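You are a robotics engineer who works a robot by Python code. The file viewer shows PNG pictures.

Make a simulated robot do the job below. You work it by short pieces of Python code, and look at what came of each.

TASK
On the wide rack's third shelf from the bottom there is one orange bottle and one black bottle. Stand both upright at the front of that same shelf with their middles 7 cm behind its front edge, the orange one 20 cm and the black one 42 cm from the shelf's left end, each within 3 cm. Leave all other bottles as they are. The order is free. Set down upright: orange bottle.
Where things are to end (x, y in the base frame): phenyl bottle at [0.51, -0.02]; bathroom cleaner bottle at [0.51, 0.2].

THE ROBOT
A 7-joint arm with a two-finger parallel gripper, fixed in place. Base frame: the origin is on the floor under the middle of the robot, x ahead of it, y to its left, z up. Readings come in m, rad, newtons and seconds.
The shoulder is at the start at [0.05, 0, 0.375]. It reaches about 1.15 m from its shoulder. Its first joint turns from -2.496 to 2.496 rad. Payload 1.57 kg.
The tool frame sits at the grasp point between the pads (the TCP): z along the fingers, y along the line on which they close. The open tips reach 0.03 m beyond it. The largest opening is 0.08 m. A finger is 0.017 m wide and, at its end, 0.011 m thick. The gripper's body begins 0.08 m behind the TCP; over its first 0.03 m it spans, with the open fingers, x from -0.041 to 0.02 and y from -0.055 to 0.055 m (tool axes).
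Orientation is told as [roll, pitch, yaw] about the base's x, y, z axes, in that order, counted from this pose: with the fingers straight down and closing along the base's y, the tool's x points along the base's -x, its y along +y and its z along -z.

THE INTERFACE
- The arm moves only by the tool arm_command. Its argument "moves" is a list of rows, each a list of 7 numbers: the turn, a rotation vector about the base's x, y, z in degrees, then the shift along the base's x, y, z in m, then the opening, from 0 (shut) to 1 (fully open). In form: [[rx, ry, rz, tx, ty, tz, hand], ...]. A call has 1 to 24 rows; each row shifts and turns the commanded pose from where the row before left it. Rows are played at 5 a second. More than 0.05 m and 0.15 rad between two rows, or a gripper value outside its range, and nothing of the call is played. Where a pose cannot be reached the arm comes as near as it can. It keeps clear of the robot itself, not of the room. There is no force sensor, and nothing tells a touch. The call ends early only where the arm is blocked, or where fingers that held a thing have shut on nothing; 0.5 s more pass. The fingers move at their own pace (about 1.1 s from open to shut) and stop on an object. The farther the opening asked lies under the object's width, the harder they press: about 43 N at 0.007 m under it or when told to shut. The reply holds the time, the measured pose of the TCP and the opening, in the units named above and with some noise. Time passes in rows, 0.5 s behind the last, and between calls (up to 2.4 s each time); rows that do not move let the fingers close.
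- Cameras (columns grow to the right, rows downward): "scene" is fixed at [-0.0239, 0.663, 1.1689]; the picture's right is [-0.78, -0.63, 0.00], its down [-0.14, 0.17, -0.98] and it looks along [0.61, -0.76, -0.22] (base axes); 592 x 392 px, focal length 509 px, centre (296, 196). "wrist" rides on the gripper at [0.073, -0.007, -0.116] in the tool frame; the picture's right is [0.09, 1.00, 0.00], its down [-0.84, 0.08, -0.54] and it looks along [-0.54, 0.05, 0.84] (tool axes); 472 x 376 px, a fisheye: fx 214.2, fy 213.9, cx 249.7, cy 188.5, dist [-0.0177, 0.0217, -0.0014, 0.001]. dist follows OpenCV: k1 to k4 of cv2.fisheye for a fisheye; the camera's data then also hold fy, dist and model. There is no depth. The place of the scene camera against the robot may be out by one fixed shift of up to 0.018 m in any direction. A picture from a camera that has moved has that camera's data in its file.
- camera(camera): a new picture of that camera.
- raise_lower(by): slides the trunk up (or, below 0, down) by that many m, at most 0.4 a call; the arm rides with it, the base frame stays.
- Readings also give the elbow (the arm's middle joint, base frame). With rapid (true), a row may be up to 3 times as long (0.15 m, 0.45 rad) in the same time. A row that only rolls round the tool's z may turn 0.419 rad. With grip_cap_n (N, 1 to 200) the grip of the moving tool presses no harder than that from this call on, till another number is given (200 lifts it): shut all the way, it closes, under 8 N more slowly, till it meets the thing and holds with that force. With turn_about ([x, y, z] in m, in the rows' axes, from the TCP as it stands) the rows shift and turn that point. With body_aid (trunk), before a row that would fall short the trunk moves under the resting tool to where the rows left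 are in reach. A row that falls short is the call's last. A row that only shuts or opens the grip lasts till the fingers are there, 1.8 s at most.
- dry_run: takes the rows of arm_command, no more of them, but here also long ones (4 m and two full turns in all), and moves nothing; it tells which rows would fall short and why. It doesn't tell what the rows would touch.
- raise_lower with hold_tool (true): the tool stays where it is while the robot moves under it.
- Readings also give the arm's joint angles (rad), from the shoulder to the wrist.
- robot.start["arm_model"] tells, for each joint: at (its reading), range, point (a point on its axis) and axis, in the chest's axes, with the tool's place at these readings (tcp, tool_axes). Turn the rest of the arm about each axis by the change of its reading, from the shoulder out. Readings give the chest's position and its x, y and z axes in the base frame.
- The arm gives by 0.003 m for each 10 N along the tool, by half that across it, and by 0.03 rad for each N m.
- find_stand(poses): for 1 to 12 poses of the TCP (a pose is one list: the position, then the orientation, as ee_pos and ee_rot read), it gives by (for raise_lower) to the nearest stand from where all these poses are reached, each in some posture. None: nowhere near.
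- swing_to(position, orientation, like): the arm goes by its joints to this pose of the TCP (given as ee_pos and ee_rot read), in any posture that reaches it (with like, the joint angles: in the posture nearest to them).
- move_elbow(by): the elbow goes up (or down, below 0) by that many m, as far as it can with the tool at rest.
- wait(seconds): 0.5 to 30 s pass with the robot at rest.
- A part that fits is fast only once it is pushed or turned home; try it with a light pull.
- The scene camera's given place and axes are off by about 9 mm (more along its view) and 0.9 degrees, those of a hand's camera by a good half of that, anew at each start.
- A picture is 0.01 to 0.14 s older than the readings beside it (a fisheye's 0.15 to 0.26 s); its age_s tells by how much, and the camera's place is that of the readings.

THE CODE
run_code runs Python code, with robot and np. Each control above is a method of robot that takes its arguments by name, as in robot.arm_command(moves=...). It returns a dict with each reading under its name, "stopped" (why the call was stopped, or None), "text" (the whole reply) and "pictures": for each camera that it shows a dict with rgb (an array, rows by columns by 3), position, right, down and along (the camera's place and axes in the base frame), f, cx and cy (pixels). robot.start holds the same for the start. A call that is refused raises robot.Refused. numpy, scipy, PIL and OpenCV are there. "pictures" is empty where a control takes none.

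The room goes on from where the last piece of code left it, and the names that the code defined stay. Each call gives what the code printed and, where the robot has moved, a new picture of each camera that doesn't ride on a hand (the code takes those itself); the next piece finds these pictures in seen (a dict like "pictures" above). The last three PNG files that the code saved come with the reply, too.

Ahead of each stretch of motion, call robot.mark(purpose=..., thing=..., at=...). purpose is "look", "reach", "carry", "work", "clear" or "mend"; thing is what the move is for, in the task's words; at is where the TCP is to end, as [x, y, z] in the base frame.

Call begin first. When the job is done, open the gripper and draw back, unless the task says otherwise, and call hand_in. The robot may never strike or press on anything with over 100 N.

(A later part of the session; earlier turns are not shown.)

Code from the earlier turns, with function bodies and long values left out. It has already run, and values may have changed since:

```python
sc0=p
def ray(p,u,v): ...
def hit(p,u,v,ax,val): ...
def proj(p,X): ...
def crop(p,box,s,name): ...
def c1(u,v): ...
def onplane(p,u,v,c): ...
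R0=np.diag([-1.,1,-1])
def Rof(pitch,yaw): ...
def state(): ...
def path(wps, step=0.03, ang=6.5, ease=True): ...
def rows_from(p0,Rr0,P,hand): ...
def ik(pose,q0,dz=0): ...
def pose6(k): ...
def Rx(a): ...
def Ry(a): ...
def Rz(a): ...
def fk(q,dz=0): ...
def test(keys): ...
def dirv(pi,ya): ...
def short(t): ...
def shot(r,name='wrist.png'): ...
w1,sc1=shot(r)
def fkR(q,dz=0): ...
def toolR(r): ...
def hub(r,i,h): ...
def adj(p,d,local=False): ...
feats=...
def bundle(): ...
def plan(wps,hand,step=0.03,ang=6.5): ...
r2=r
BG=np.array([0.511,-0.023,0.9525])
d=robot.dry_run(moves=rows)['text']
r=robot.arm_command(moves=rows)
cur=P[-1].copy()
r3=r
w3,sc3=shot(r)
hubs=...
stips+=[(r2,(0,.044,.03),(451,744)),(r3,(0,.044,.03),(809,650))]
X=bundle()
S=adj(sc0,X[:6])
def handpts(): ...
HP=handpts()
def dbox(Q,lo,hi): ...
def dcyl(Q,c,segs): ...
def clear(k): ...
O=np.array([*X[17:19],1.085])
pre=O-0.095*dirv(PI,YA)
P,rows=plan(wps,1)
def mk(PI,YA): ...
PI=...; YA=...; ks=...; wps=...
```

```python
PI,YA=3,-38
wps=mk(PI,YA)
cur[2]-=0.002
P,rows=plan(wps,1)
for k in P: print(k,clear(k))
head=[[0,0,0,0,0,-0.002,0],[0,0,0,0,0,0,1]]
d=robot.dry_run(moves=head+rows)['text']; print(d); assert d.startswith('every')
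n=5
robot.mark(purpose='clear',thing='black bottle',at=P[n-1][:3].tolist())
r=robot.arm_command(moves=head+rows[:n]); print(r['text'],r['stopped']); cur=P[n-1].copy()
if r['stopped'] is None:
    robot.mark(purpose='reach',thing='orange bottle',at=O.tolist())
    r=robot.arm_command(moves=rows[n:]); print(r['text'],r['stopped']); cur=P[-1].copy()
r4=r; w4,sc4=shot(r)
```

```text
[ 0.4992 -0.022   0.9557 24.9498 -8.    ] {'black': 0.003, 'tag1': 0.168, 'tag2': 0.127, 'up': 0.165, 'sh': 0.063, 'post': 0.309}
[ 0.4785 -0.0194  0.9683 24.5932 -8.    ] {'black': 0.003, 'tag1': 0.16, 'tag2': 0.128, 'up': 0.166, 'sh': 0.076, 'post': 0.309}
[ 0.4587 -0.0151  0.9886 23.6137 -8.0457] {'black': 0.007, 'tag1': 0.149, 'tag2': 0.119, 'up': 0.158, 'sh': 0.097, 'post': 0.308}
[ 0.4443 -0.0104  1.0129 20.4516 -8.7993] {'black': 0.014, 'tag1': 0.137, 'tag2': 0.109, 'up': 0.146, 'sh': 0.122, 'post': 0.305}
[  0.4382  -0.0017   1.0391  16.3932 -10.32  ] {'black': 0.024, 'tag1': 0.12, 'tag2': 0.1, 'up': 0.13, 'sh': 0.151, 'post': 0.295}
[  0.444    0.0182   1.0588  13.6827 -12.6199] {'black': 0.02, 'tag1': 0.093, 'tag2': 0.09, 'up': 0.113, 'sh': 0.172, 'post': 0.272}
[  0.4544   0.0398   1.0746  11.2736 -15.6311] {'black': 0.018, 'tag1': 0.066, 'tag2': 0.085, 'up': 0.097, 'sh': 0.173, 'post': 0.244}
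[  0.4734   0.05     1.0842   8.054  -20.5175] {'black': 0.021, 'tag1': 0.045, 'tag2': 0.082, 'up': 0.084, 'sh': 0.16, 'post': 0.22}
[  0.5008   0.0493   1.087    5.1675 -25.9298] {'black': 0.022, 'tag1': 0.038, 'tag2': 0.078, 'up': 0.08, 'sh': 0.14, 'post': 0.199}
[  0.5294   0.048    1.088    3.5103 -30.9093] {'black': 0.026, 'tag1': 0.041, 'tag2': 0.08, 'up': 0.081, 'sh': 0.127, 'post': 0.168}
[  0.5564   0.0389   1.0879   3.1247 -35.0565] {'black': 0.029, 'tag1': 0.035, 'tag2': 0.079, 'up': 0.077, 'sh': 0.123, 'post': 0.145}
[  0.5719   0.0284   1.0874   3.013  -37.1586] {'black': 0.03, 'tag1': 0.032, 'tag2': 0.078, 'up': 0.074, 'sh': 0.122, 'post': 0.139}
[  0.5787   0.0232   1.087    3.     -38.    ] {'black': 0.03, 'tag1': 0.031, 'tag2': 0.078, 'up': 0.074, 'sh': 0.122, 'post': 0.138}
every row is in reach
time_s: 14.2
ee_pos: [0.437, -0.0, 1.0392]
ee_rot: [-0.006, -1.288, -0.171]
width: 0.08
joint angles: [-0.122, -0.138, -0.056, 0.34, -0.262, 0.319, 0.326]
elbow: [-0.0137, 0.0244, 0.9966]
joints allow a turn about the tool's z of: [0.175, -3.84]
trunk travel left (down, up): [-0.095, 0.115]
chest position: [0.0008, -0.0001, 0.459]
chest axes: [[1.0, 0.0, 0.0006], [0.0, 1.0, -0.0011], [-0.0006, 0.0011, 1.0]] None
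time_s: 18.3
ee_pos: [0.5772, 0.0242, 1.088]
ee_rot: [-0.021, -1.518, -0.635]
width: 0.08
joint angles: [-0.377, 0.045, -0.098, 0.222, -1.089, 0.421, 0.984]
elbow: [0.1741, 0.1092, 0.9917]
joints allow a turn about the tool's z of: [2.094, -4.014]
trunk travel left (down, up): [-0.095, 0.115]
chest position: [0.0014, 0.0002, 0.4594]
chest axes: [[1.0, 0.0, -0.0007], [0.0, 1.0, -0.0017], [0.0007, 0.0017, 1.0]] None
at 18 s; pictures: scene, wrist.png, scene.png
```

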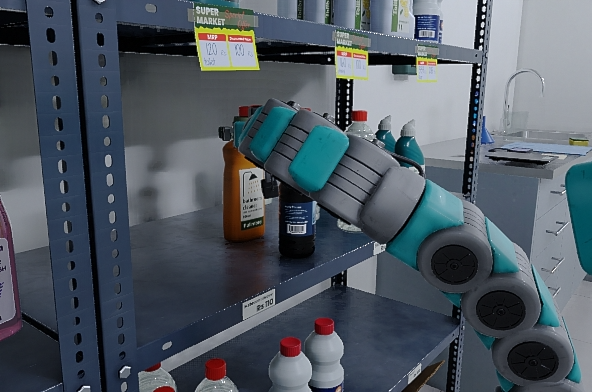

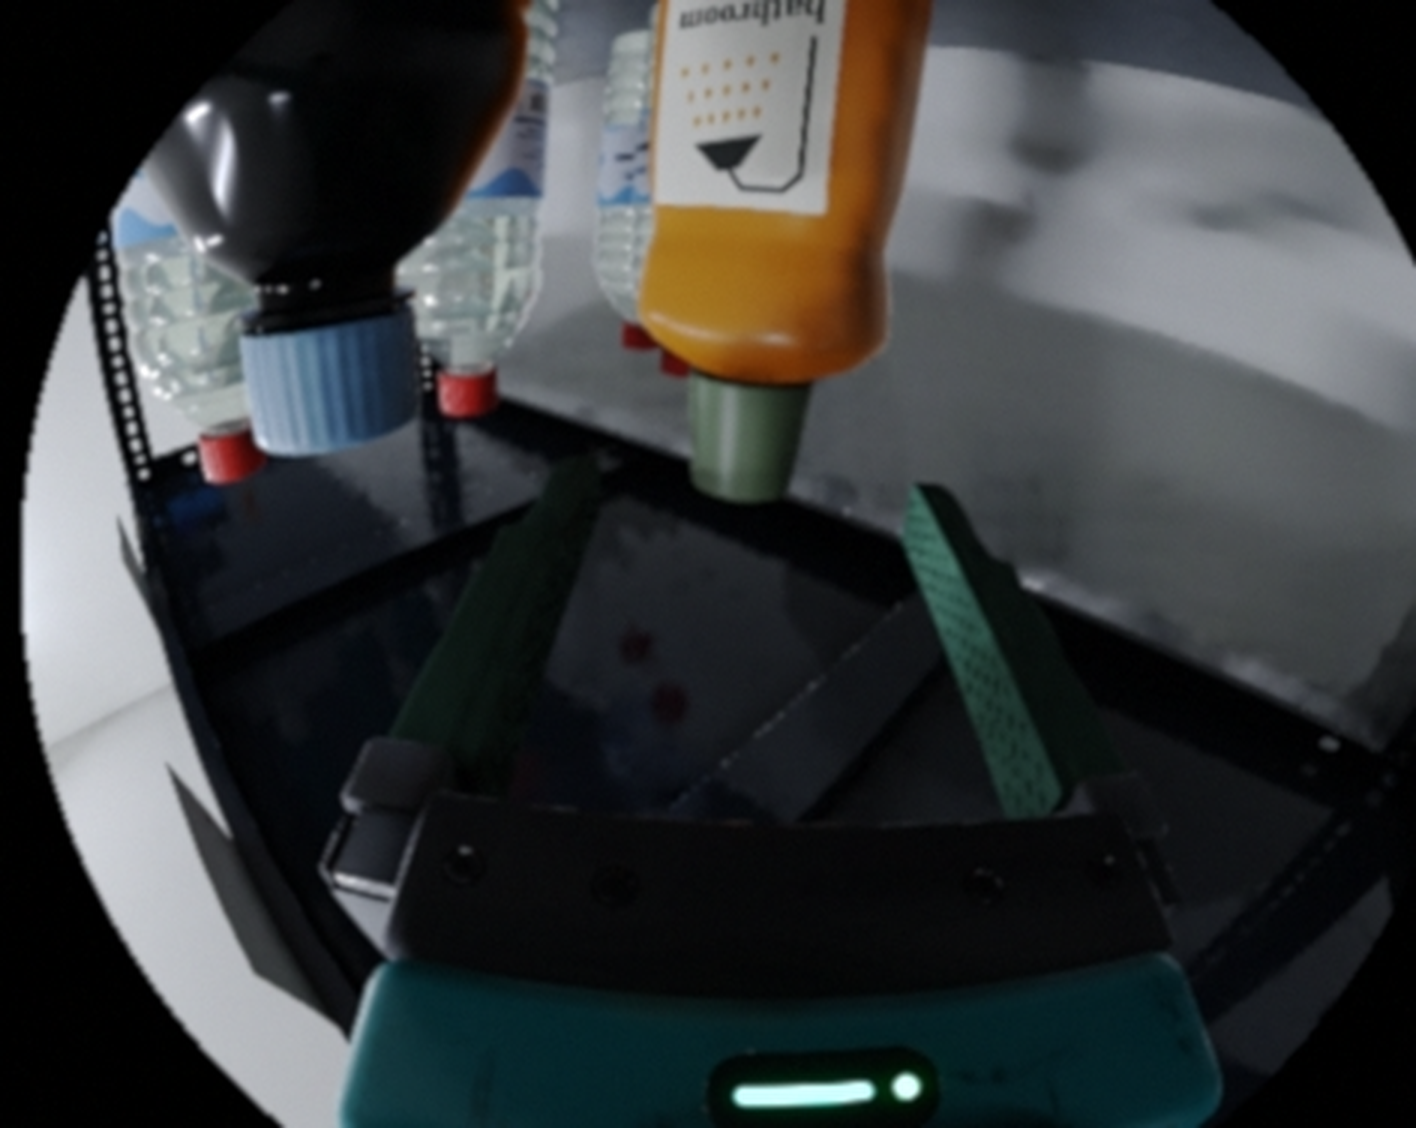

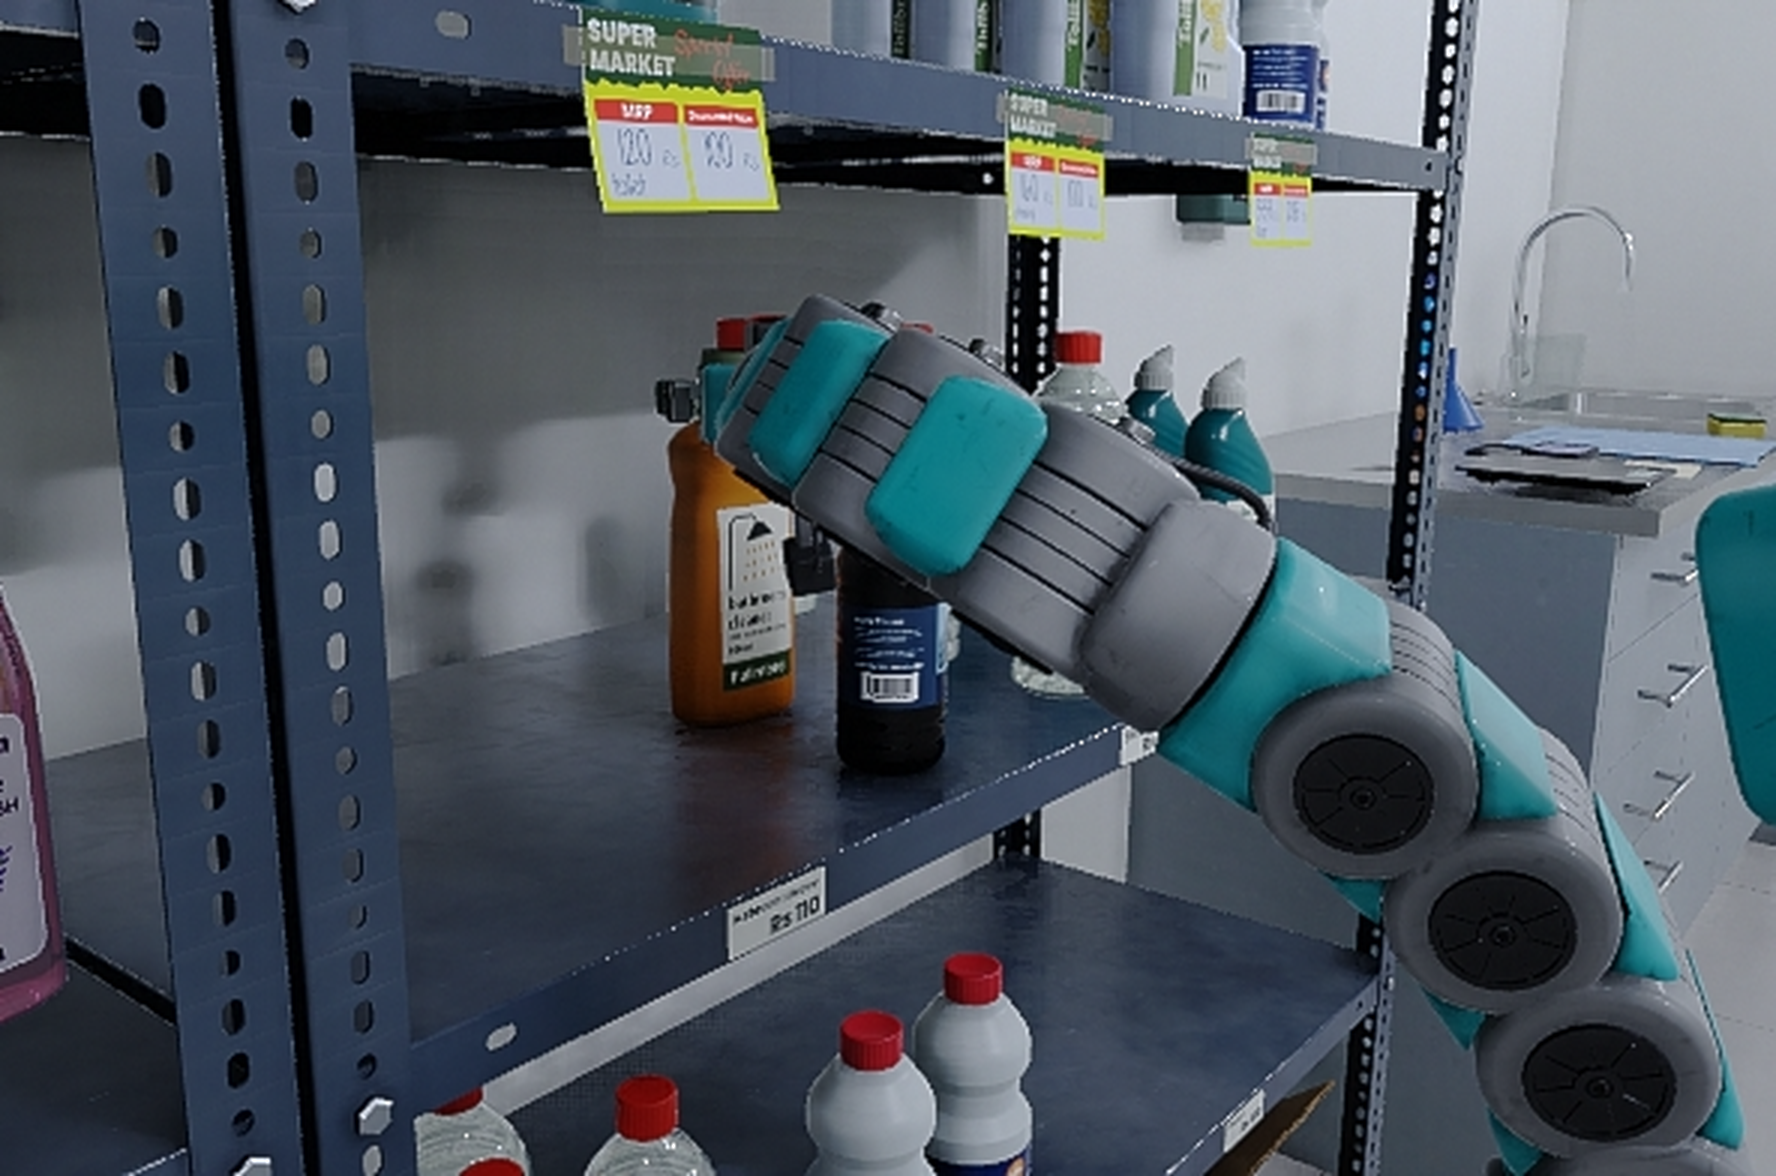

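```python
feats['ocap'][2].append((w4,(746,432)))
feats['wc3']=([.64,-.2,1.1],(910,340),[(w4,(468,392))])
feats['wc4']=([.51,-.22,1.1],(1079,347),[(w4,(230,455)),(w3,(231,882))])
feats['bcap2']=([.51,-.023,1.04],(895,481),[(w4,(331,380))])
feats['olabTL']=([.63,-.01,1.0],(717,509),[(w4,(825,214)),(w1,(254,568))])
X=bundle(); S=adj(sc0,X[:6]); W4=adj(w4,X[6:12],True)
oc=X[17:20]
for n,uv in dict(top=(620,160),tl=(566,162),tr=(676,162),capl=(556,290),capr=(686,290)).items(): print(n,onplane(S,*c1(*uv),oc))
for uv in[(689,377),(812,388),(692,478),(792,485)]: print(onplane(W4,uv[0]/3,uv[1]/3,oc))
O=np.array([oc[0],oc[1],1.085])
for yf in(-34,-32,-30,-28):
    G=np.array([.512,.2,1.085])
    ks=np.array([[*O,PI,YA],[*(O+[0,0,.012]),PI,YA],[.625,.025,1.097,PI,YA],[.59,.09,1.097,PI,(YA+yf)/2],[.55,.15,1.097,PI,yf],[.515,.195,1.096,PI,yf],[*G,PI,yf],[*(G-.04*dirv(PI,yf)),PI+1,yf],[*(G-.1*dirv(PI,yf)),PI+4,yf]])
    print(yf,short(robot.dry_run(moves=rows_from(cur[:3],Rof(*cur[3:]),ks,1))['text']))
```

```text
cost 43.08713234973689 116 [-0.0098  0.0043 -0.0037  0.0111  0.0067 -0.0108 -0.0041 -0.0002 -0.0012
 -0.0038  0.0084  0.0078  0.0441  0.0488]
bcap [0.54   0.2102 1.0402] [0.0015 0.0011 0.0011]
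ocap [ 0.65   -0.0357  1.0886] [0.0028 0.0021 0.0013]
labTL [0.4421 0.1842 0.864 ] [0.0012 0.001  0.001 ]
labTR [0.4417 0.1144 0.8641] [0.0016 0.0009 0.0012]
labBL [0.4419 0.1843 0.8379] [0.0013 0.001  0.0011]
bolt [0.4385 0.3768 0.8484] [0.0016 0.0014 0.0012]
slot [0.4438 0.3145 0.852 ] [0.0014 0.0013 0.0011]
wc1 [ 0.7947 -0.1914  1.1094] [0.006  0.0053 0.002 ]
wc2 [ 0.8327 -0.2705  1.1087] [0.0075 0.007  0.0022]
wc3 [ 0.6451 -0.2168  1.1084] [0.0038 0.0057 0.0017]
wc4 [ 0.5148 -0.2334  1.1084] [0.0015 0.0023 0.0014]
bcap2 [ 0.5074 -0.0212  1.0419] [0.0016 0.0031 0.001 ]
olabTL [ 0.6351 -0.0057  1.0113] [0.0033 0.002  0.001 ]
top [ 0.6506 -0.0352  1.1084]
tl [ 0.6627 -0.0233  1.1077]
tr [ 0.638  -0.0474  1.1079]
capl [ 0.6654 -0.0208  1.0674]
capr [ 0.6358 -0.0495  1.0675]
[ 0.6378 -0.053   1.0703]
[ 0.6621 -0.0187  1.0701]
[ 0.6396 -0.0504  1.1077]
[ 0.6606 -0.0208  1.1069]
-34 ok
-32 ok
-30 ok
-28 ok
at 18 s; pictures: scene
```

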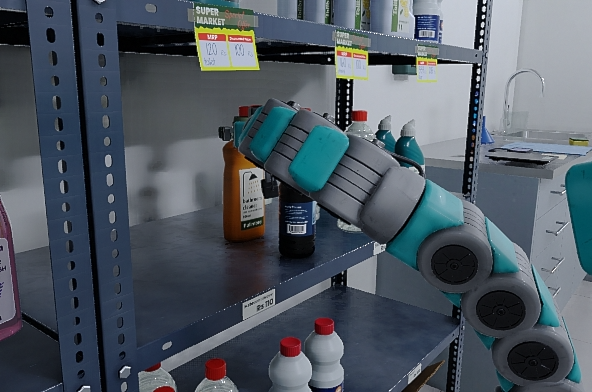

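```python
O=np.array([0.6515,-0.0365,1.0835])
P,rows=plan([[*O,PI,YA]],(1,0.8),step=0.022)
rows+=[[0,0,0,0,0,0,0]]
d=robot.dry_run(moves=rows)['text']; print(d); assert d.startswith('every')
robot.mark(purpose='reach',thing='orange bottle',at=O.tolist())
r=robot.arm_command(moves=rows,grip_cap_n=40); print(r['text'],r['stopped']); cur=P[-1].copy()
r5=r; w5,sc5=shot(r)
```

```text
every row is in reach
time_s: 21.5
ee_pos: [0.6513, -0.0372, 1.0854]
ee_rot: [0.026, -1.516, -0.687]
width: 0.0407
joint angles: [-0.298, 0.096, -0.033, 0.175, -1.117, 0.384, 0.89]
elbow: [0.242, 0.0771, 0.9816]
joints allow a turn about the tool's z of: [2.094, -3.84]
trunk travel left (down, up): [-0.095, 0.115]
chest position: [0.0017, 0.0001, 0.4594]
chest axes: [[1.0, 0.0, -0.0013], [0.0, 1.0, -0.0016], [0.0013, 0.0016, 1.0]] None
at 22 s; pictures: scene, wrist.png, scene.png
```

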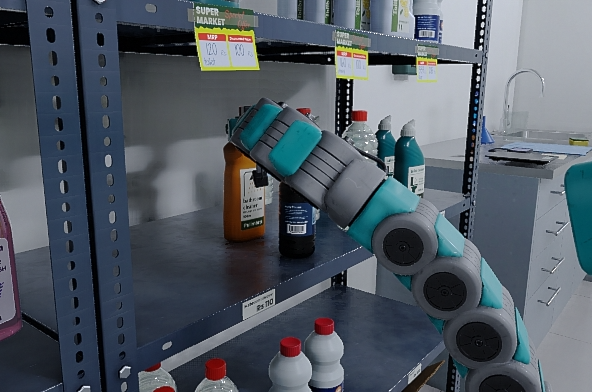

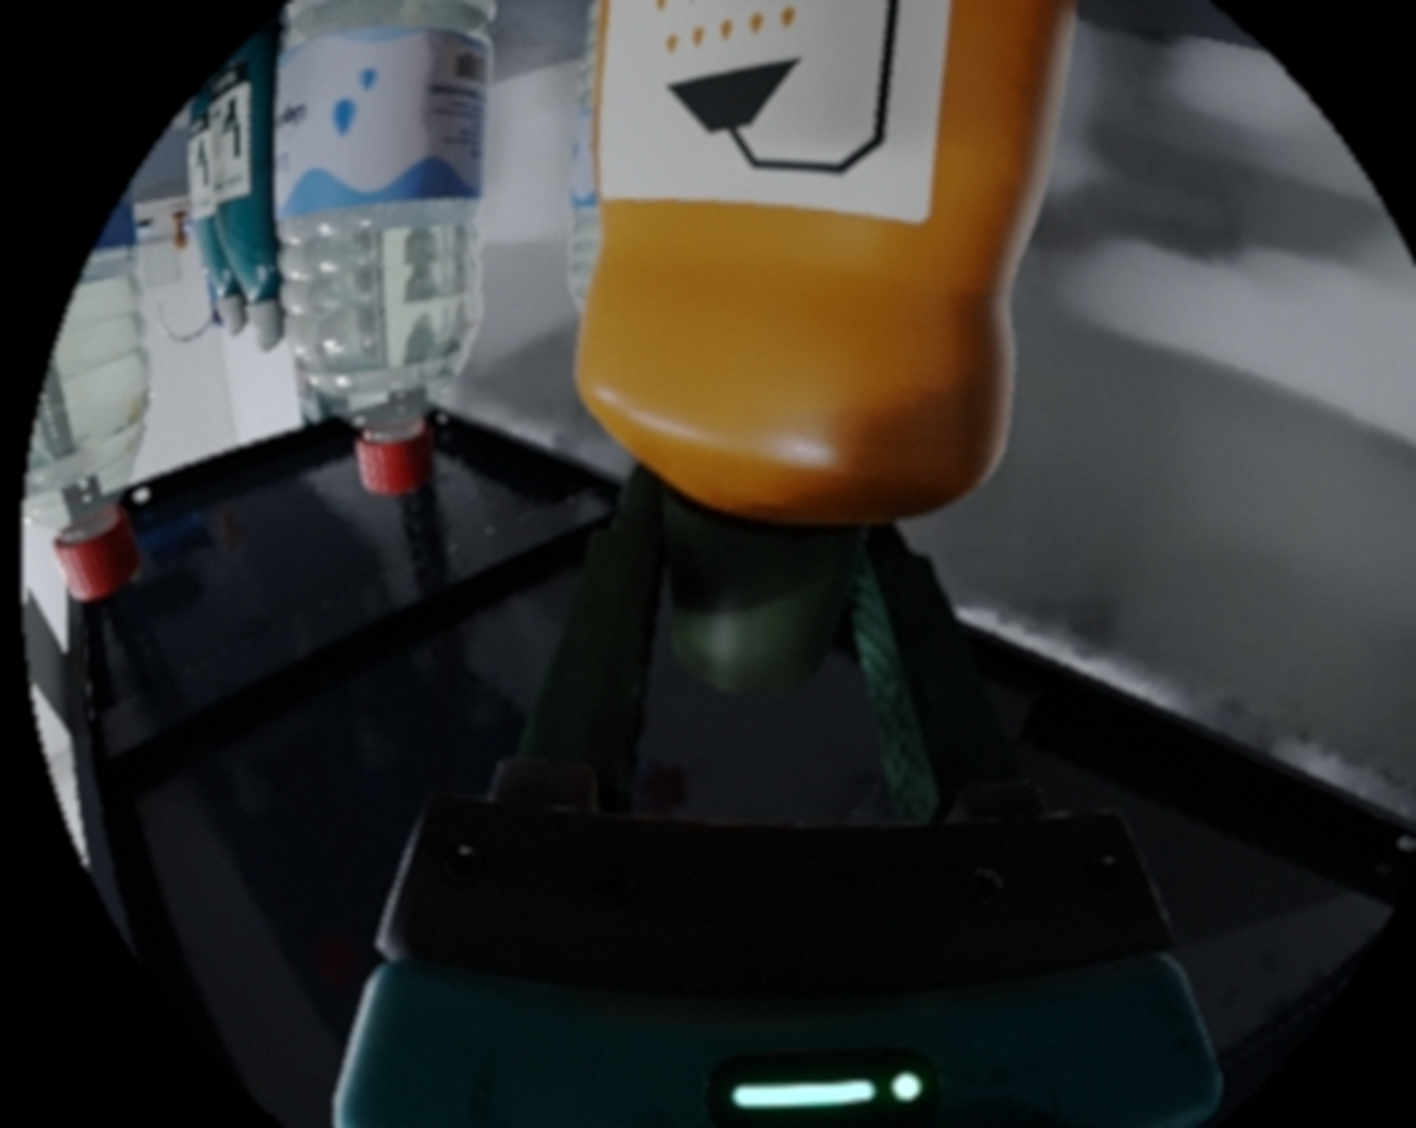

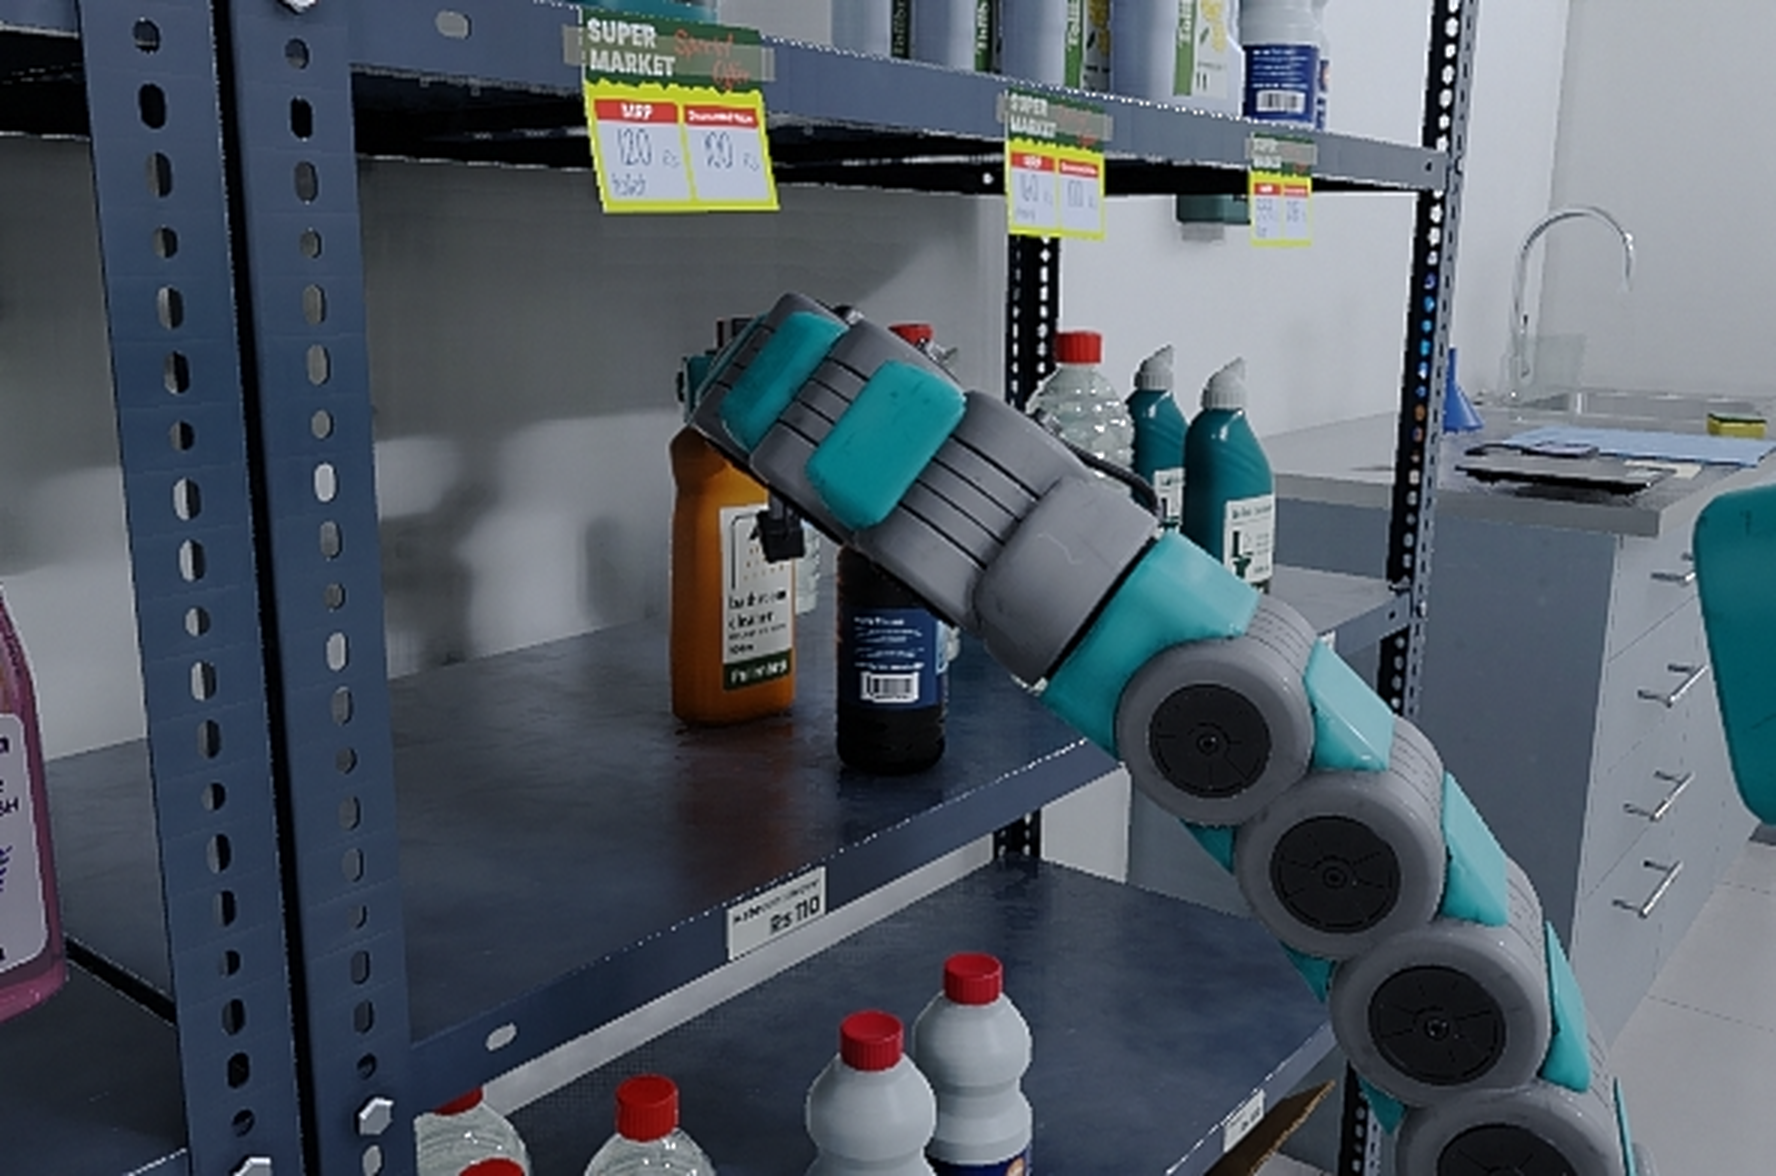

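```python
yf=-31
G=np.array([0.5125,0.2,1.083])
P,rows=plan([[0.650,-0.032,1.0965,PI,YA],[0.595,0.085,1.099,PI,-34],[0.515,0.196,1.097,PI,yf],[*G,PI,yf]],0,step=0.02)
for k in P: print(k,clear(k))
back=rows_from(G,Rof(PI,yf),np.array([[*(G-.04*dirv(PI,yf)),PI+1,yf],[*(G-.11*dirv(PI,yf)),PI+4,yf]]),1)
d=robot.dry_run(moves=rows+back)['text']; print(d); assert d.startswith('every')
robot.mark(purpose='carry',thing='orange bottle',at=G.tolist())
r=robot.arm_command(moves=rows); print(r['text'],r['stopped']); cur=P[-1].copy()
r6=r; w6,sc6=shot(r)
```

```text
[  0.6508  -0.0344   1.092    3.     -38.    ] {'black': 0.021, 'tag1': 0.026, 'tag2': 0.09, 'up': 0.065, 'sh': 0.127, 'post': 0.187}
[  0.6461  -0.0217   1.0973   3.     -37.837 ] {'black': 0.032, 'tag1': 0.018, 'tag2': 0.088, 'up': 0.06, 'sh': 0.132, 'post': 0.175}
[  0.6385  -0.0039   1.0981   3.     -37.2841] {'black': 0.038, 'tag1': 0.017, 'tag2': 0.088, 'up': 0.059, 'sh': 0.133, 'post': 0.159}
[  0.6306   0.0138   1.0985   3.     -36.6333] {'black': 0.044, 'tag1': 0.017, 'tag2': 0.091, 'up': 0.059, 'sh': 0.133, 'post': 0.143}
[  0.6225   0.0314   1.0987   3.     -35.9537] {'black': 0.054, 'tag1': 0.018, 'tag2': 0.097, 'up': 0.06, 'sh': 0.134, 'post': 0.129}
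[  0.614    0.0489   1.0989   3.     -35.2773] {'black': 0.064, 'tag1': 0.018, 'tag2': 0.105, 'up': 0.06, 'sh': 0.134, 'post': 0.116}
[  0.6053   0.0662   1.099    3.     -34.6314] {'black': 0.071, 'tag1': 0.018, 'tag2': 0.113, 'up': 0.06, 'sh': 0.134, 'post': 0.103}
[  0.596    0.0832   1.099    3.     -34.0548] {'black': 0.077, 'tag1': 0.019, 'tag2': 0.122, 'up': 0.061, 'sh': 0.134, 'post': 0.092}
[  0.5859   0.0997   1.099    3.     -33.552 ] {'black': 0.084, 'tag1': 0.019, 'tag2': 0.133, 'up': 0.062, 'sh': 0.134, 'post': 0.083}
[  0.575    0.1158   1.0989   3.     -33.0595] {'black': 0.09, 'tag1': 0.021, 'tag2': 0.145, 'up': 0.063, 'sh': 0.134, 'post': 0.077}
[  0.5637   0.1315   1.0988   3.     -32.5804] {'black': 0.096, 'tag1': 0.024, 'tag2': 0.157, 'up': 0.066, 'sh': 0.134, 'post': 0.073}
[  0.552    0.147    1.0987   3.     -32.1193] {'black': 0.105, 'tag1': 0.03, 'tag2': 0.164, 'up': 0.07, 'sh': 0.134, 'post': 0.067}
[  0.5402   0.1624   1.0984   3.     -31.6842] {'black': 0.115, 'tag1': 0.03, 'tag2': 0.17, 'up': 0.072, 'sh': 0.134, 'post': 0.062}
[  0.5284   0.1777   1.098    3.     -31.2934] {'black': 0.127, 'tag1': 0.03, 'tag2': 0.177, 'up': 0.072, 'sh': 0.135, 'post': 0.057}
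[  0.5168   0.1932   1.0973   3.     -31.0135] {'black': 0.14, 'tag1': 0.032, 'tag2': 0.186, 'up': 0.073, 'sh': 0.137, 'post': 0.055}
[  0.5132   0.1989   1.0887   3.     -31.    ] {'black': 0.143, 'tag1': 0.041, 'tag2': 0.193, 'up': 0.082, 'sh': 0.13, 'post': 0.05}
[  0.5125   0.2      1.083    3.     -31.    ] {'black': 0.143, 'tag1': 0.046, 'tag2': 0.196, 'up': 0.087, 'sh': 0.125, 'post': 0.049}
every row is in reach
time_s: 25.3
ee_pos: [0.5115, 0.1986, 1.0849]
ee_rot: [-0.115, -1.522, -0.426]
width: 0.0407
joint angles: [-0.559, 0.08, -0.206, 0.162, -0.997, 0.513, 0.963]
elbow: [0.1326, 0.1992, 0.971]
joints allow a turn about the tool's z of: [2.094, -4.014]
trunk travel left (down, up): [-0.095, 0.115]
chest position: [0.0014, 0.0004, 0.4593]
chest axes: [[1.0, -0.0002, -0.0005], [0.0002, 1.0, -0.0023], [0.0005, 0.0023, 1.0]] None
at 25 s; pictures: scene, wrist.png, scene.png
```

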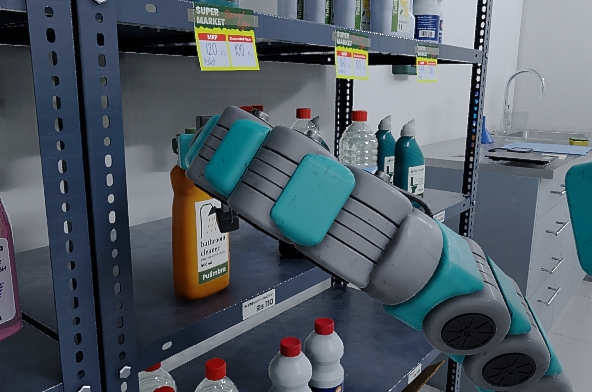

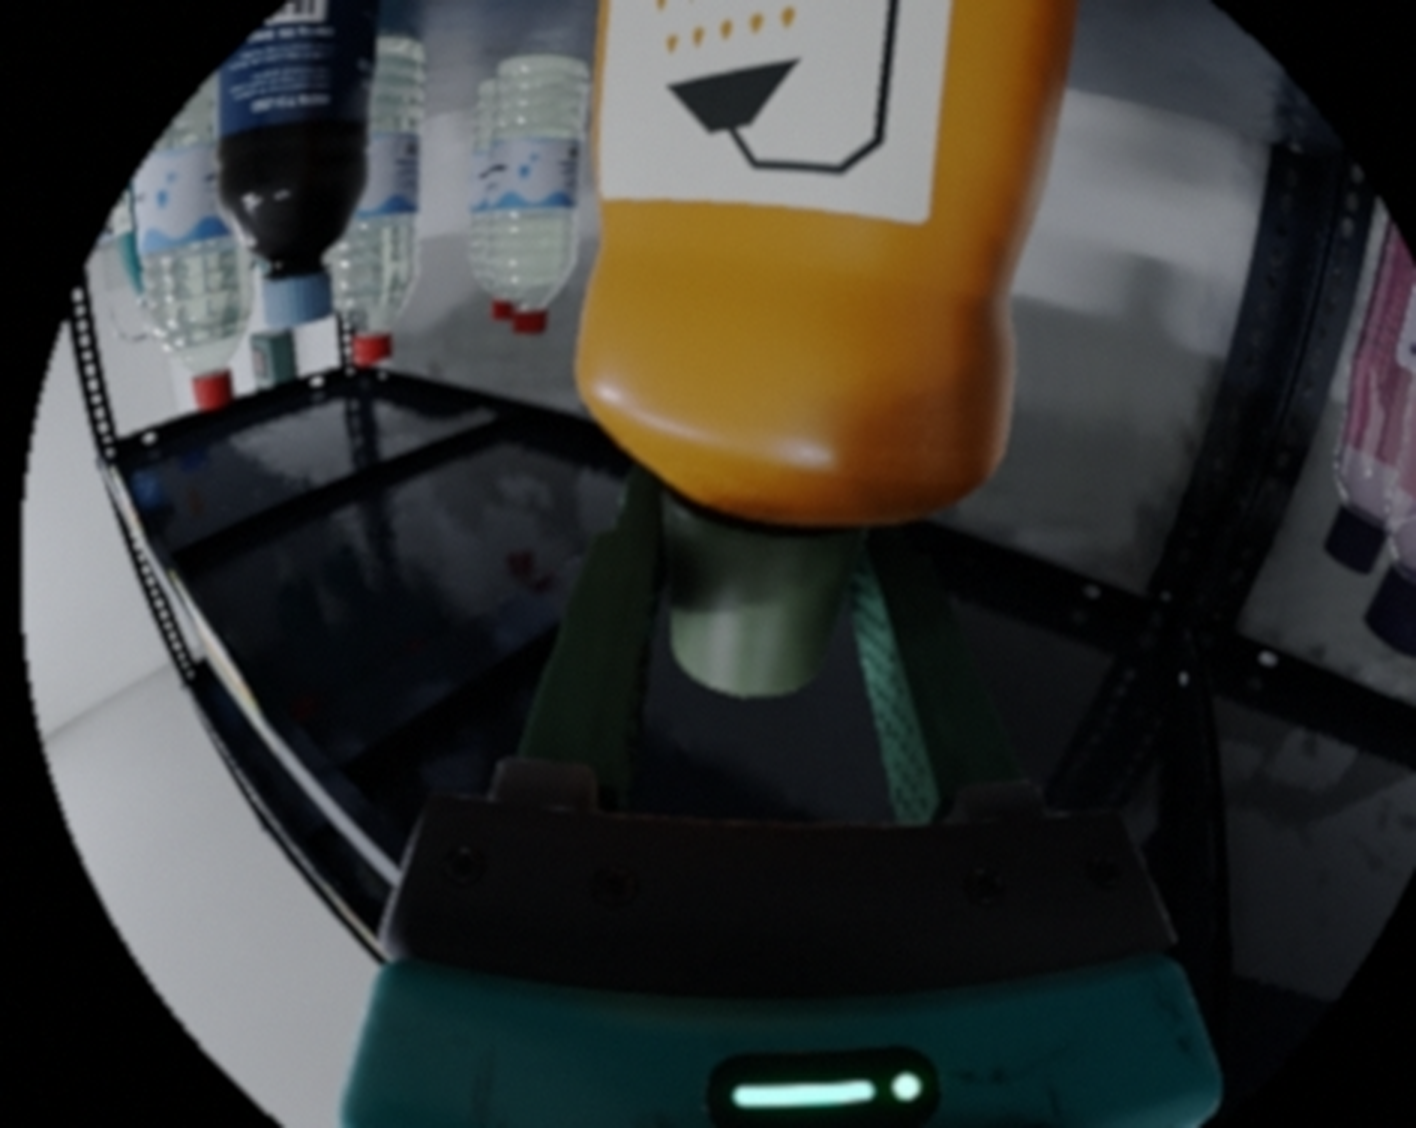

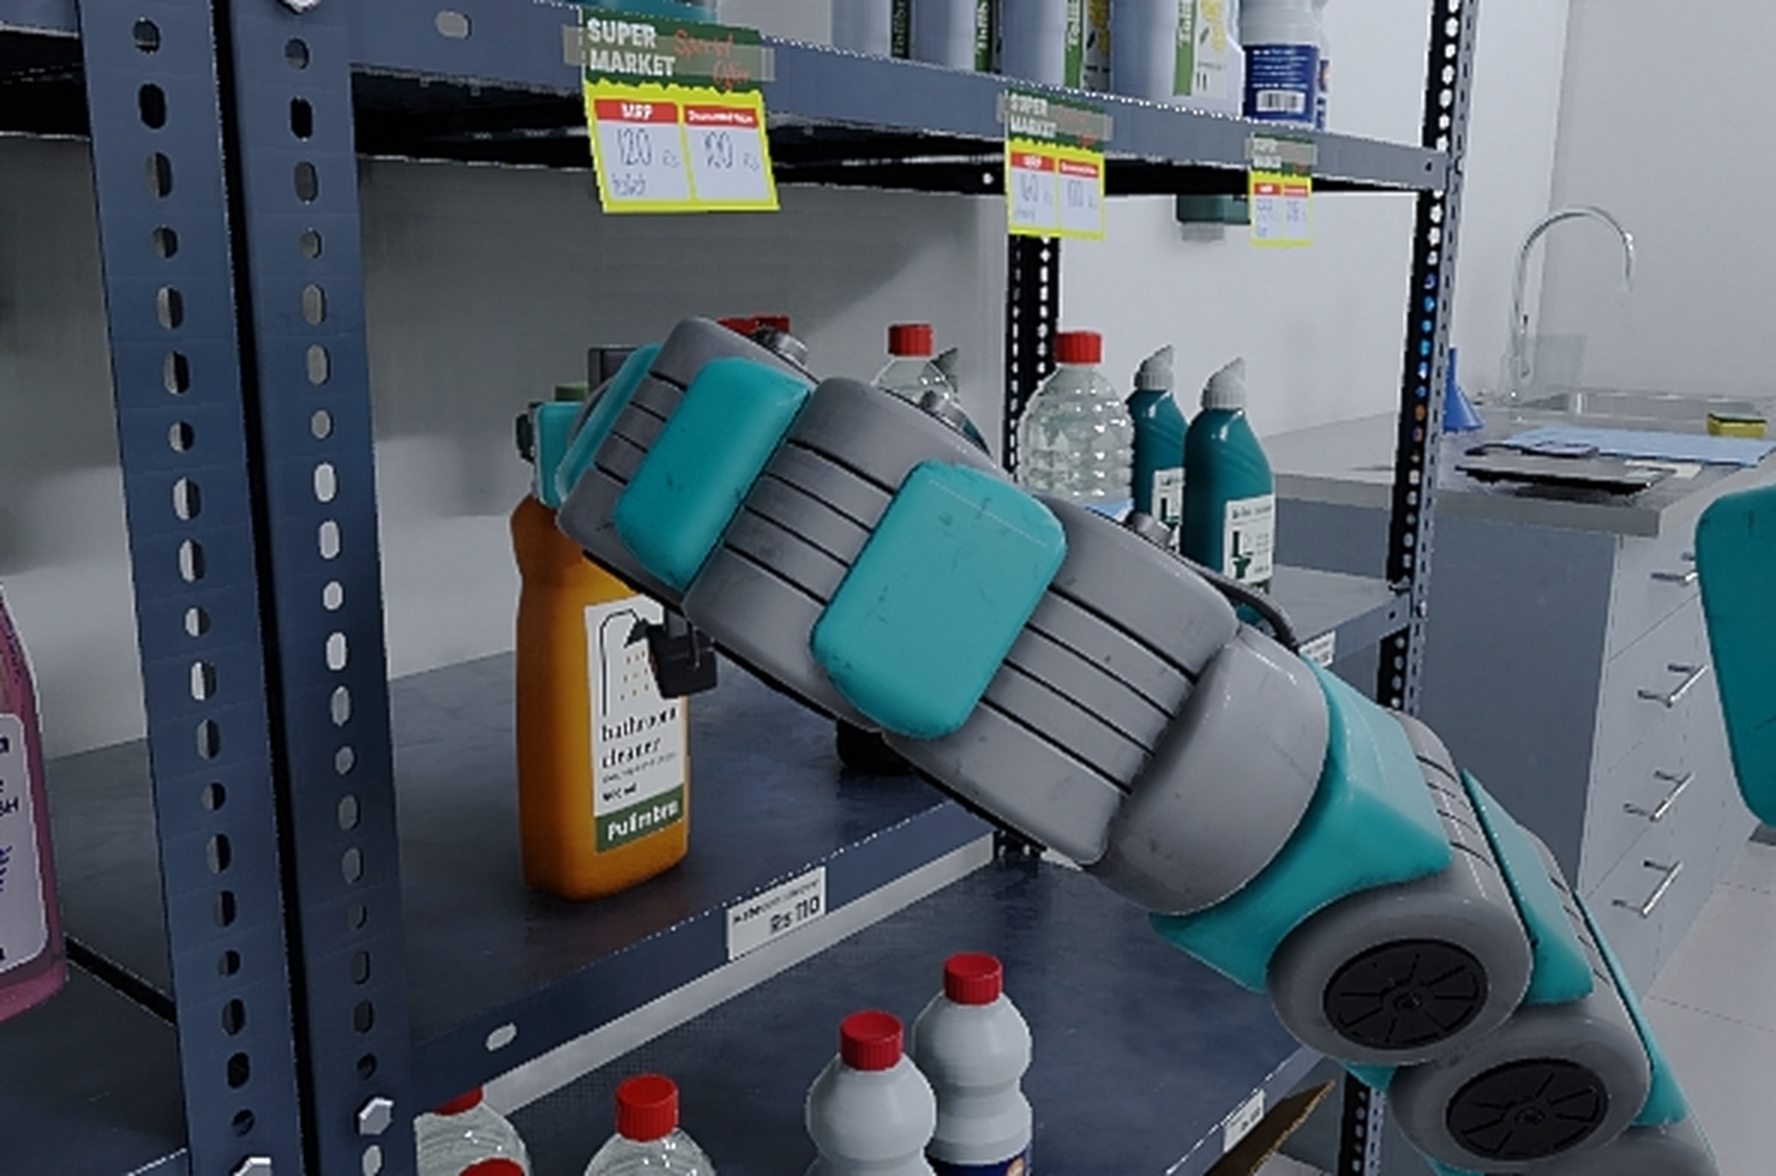

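```python
for L,dp,dy in[(0.14,4,0),(0.14,5,3),(0.125,4,1),(0.11,4,0)]:
    E=G-L*dirv(PI,yf)
    P,rows=plan([[*E,PI+dp,yf+dy]],1,step=0.026)
    rows=[[0,0,0,0,0,0,1]]+rows
    d=robot.dry_run(moves=rows)['text']; print(L,d)
    if d.startswith('every'): break
assert d.startswith('every')
robot.mark(purpose='clear',thing='orange bottle',at=E.tolist())
r=robot.arm_command(moves=rows); print(r['text'],r['stopped']); cur=P[-1].copy()
r7=r; w7,sc7=shot(r)
```

```text
0.14 every row is in reach
time_s: 28.9
ee_pos: [0.3929, 0.2714, 1.0906]
ee_rot: [0.0, -1.444, -0.538]
width: 0.0797
joint angles: [-0.693, 0.143, -0.276, 0.03, -1.105, 0.672, 0.737]
elbow: [0.0952, 0.2589, 0.9437]
joints allow a turn about the tool's z of: [2.269, -3.316]
trunk travel left (down, up): [-0.095, 0.115]
chest position: [0.0003, 0.0003, 0.4598]
chest axes: [[1.0, 0.0, -0.0002], [0.0, 1.0, -0.0029], [0.0002, 0.0029, 1.0]] None
at 29 s; pictures: scene, wrist.png, scene.png
```

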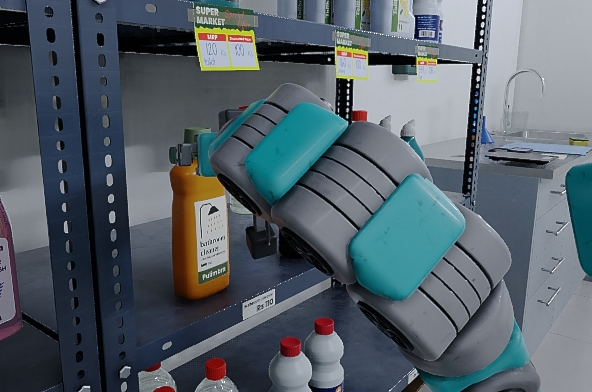

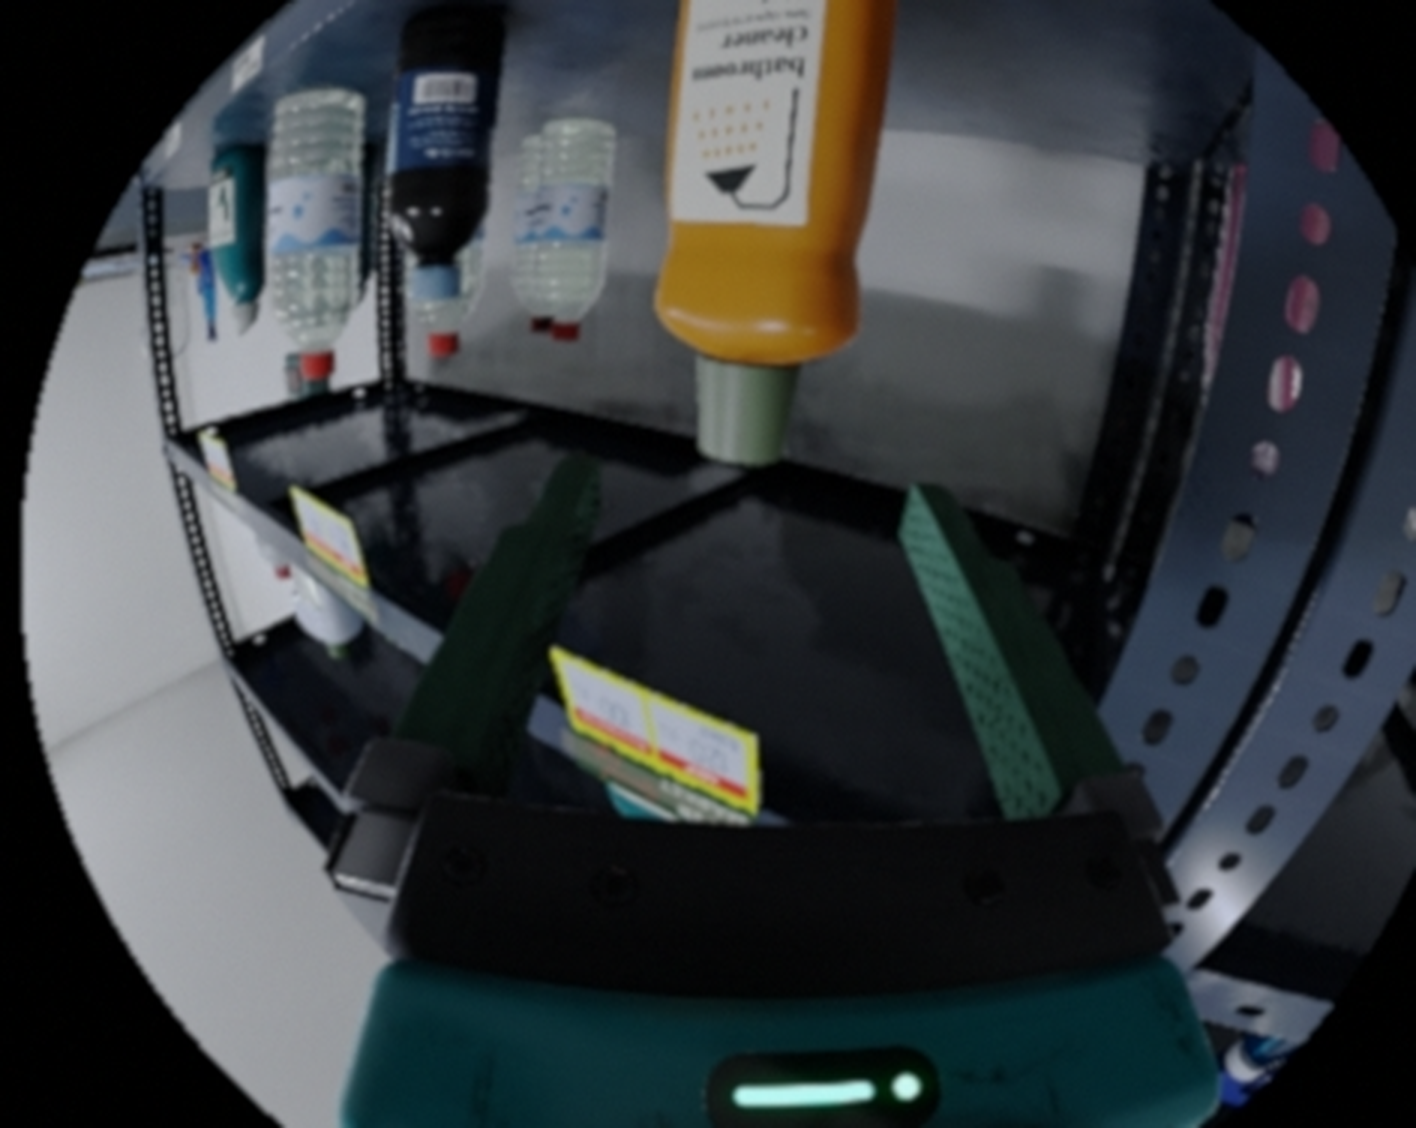

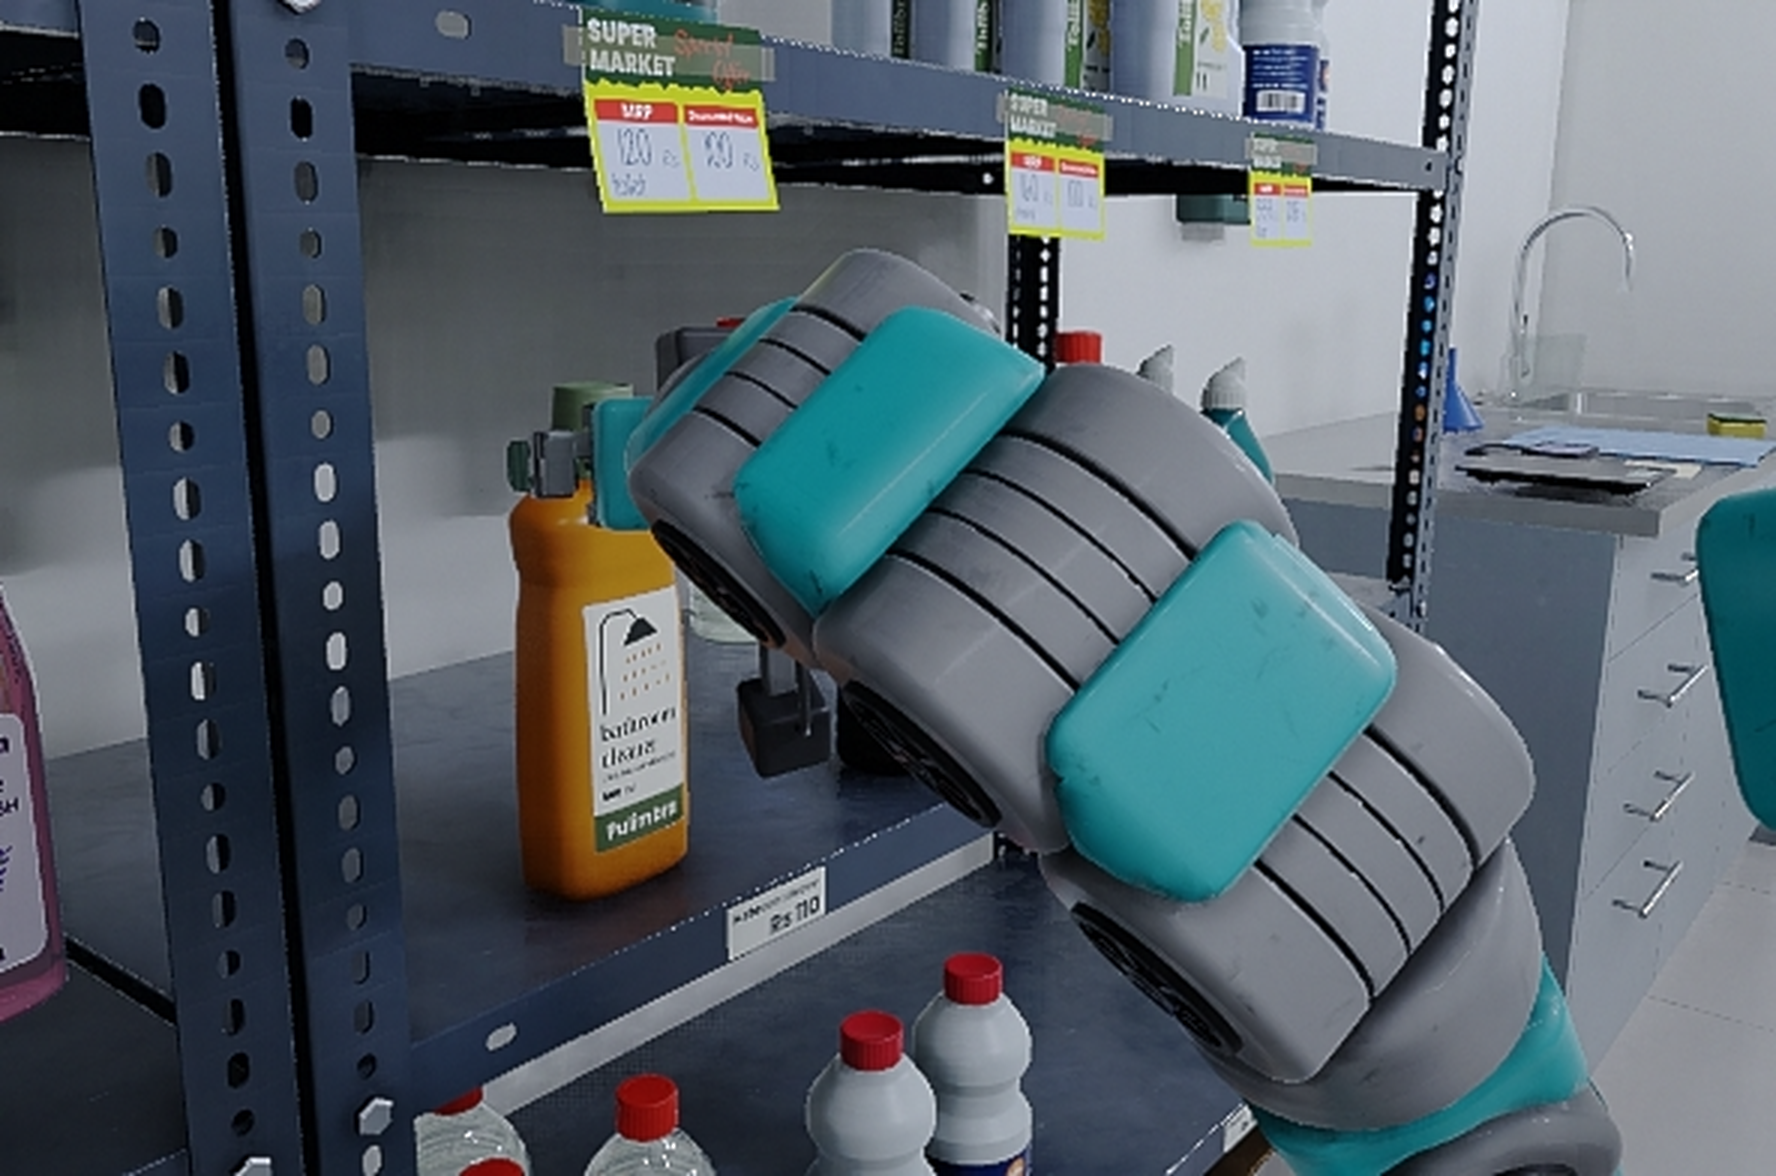

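```python
W7=adj(w7,X[6:12],True)
ob=(hit(S,524/3,880/3,2,0.867)+hit(S,688/3,853/3,2,0.867))/2
bb=(hit(S,838/3,752/3,2,0.867)+hit(S,943/3,752/3,2,0.867))/2
left=hit(S,298/3,1000/3,0,0.442)[1]
print('orange base',ob,'behind edge',ob[0]-.442,'from left',left-ob[1])
print('black base',bb,'behind edge',bb[0]-.442,'from left',left-bb[1])
print('hand cam: orange cap',onplane(W7,744/3,410/3,np.array([.51,.2,1.088])),'black cap',onplane(W7,436/3,281/3,np.array([.508,-.022,1.04])))
```

```text
orange base [0.52   0.1896 0.867 ] behind edge 0.07795680170388825 from left 0.2128037143724439
black base [ 0.525  -0.0447  0.867 ] behind edge 0.0829858369416066 from left 0.4471212468317214
hand cam: orange cap [0.5087 0.1977 1.0867] black cap [ 0.5072 -0.0226  1.0357]
at 29 s; pictures: none, as the robot has not moved
```

```python
def tri(obs):
    A=np.zeros((3,3)); b=np.zeros(3)
    for p,uv in obs:
        o,d=ray(p,uv[0]/3,uv[1]/3); M=np.eye(3)-np.outer(d,d); A+=M; b+=M@o
    x=np.linalg.solve(A,b); return x,[np.round(proj(p,x)[0]-np.array(uv)/3,1) for p,uv in obs]
W6=adj(w6,X[6:12],True)
print('black cap',tri([(W4,(331,380)),(W6,(297,298)),(W7,(436,281))]))
print('orange cap top',tri([(S,(592,386)),(W7,(739,450))]))
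print('orange label corner',tri([(S,(583,605)),(W7,(806,225)),(W6,(928,222))]))
for n,uv,rad in[('black',(890,773),.030)]:
    f=hit(S,uv[0]/3,uv[1]/3,2,.867); d=f-S['position']; d[2]=0; print(n,'from its front foot',f+rad*d/np.linalg.norm(d))
```

```text
black cap (array([ 0.5043, -0.015 ,  1.0385]), [array([-3.1, -3.9]), array([-0.3, -0.5]), array([0.9, 1.5])])
orange cap top (array([0.5172, 0.1928, 1.1066]), [array([ 0.3, -0.2]), array([ 0.4, -0.2])])
orange label corner (array([0.4883, 0.2272, 1.0114]), [array([-0. ,  0.5]), array([0.2, 0.9]), array([-0.8, -0.8])])
black from its front foot [ 0.5192 -0.037   0.867 ]
at 29 s; pictures: none, as the robot has not moved
```

Request:
hand_in()

```text
Handed in.
```

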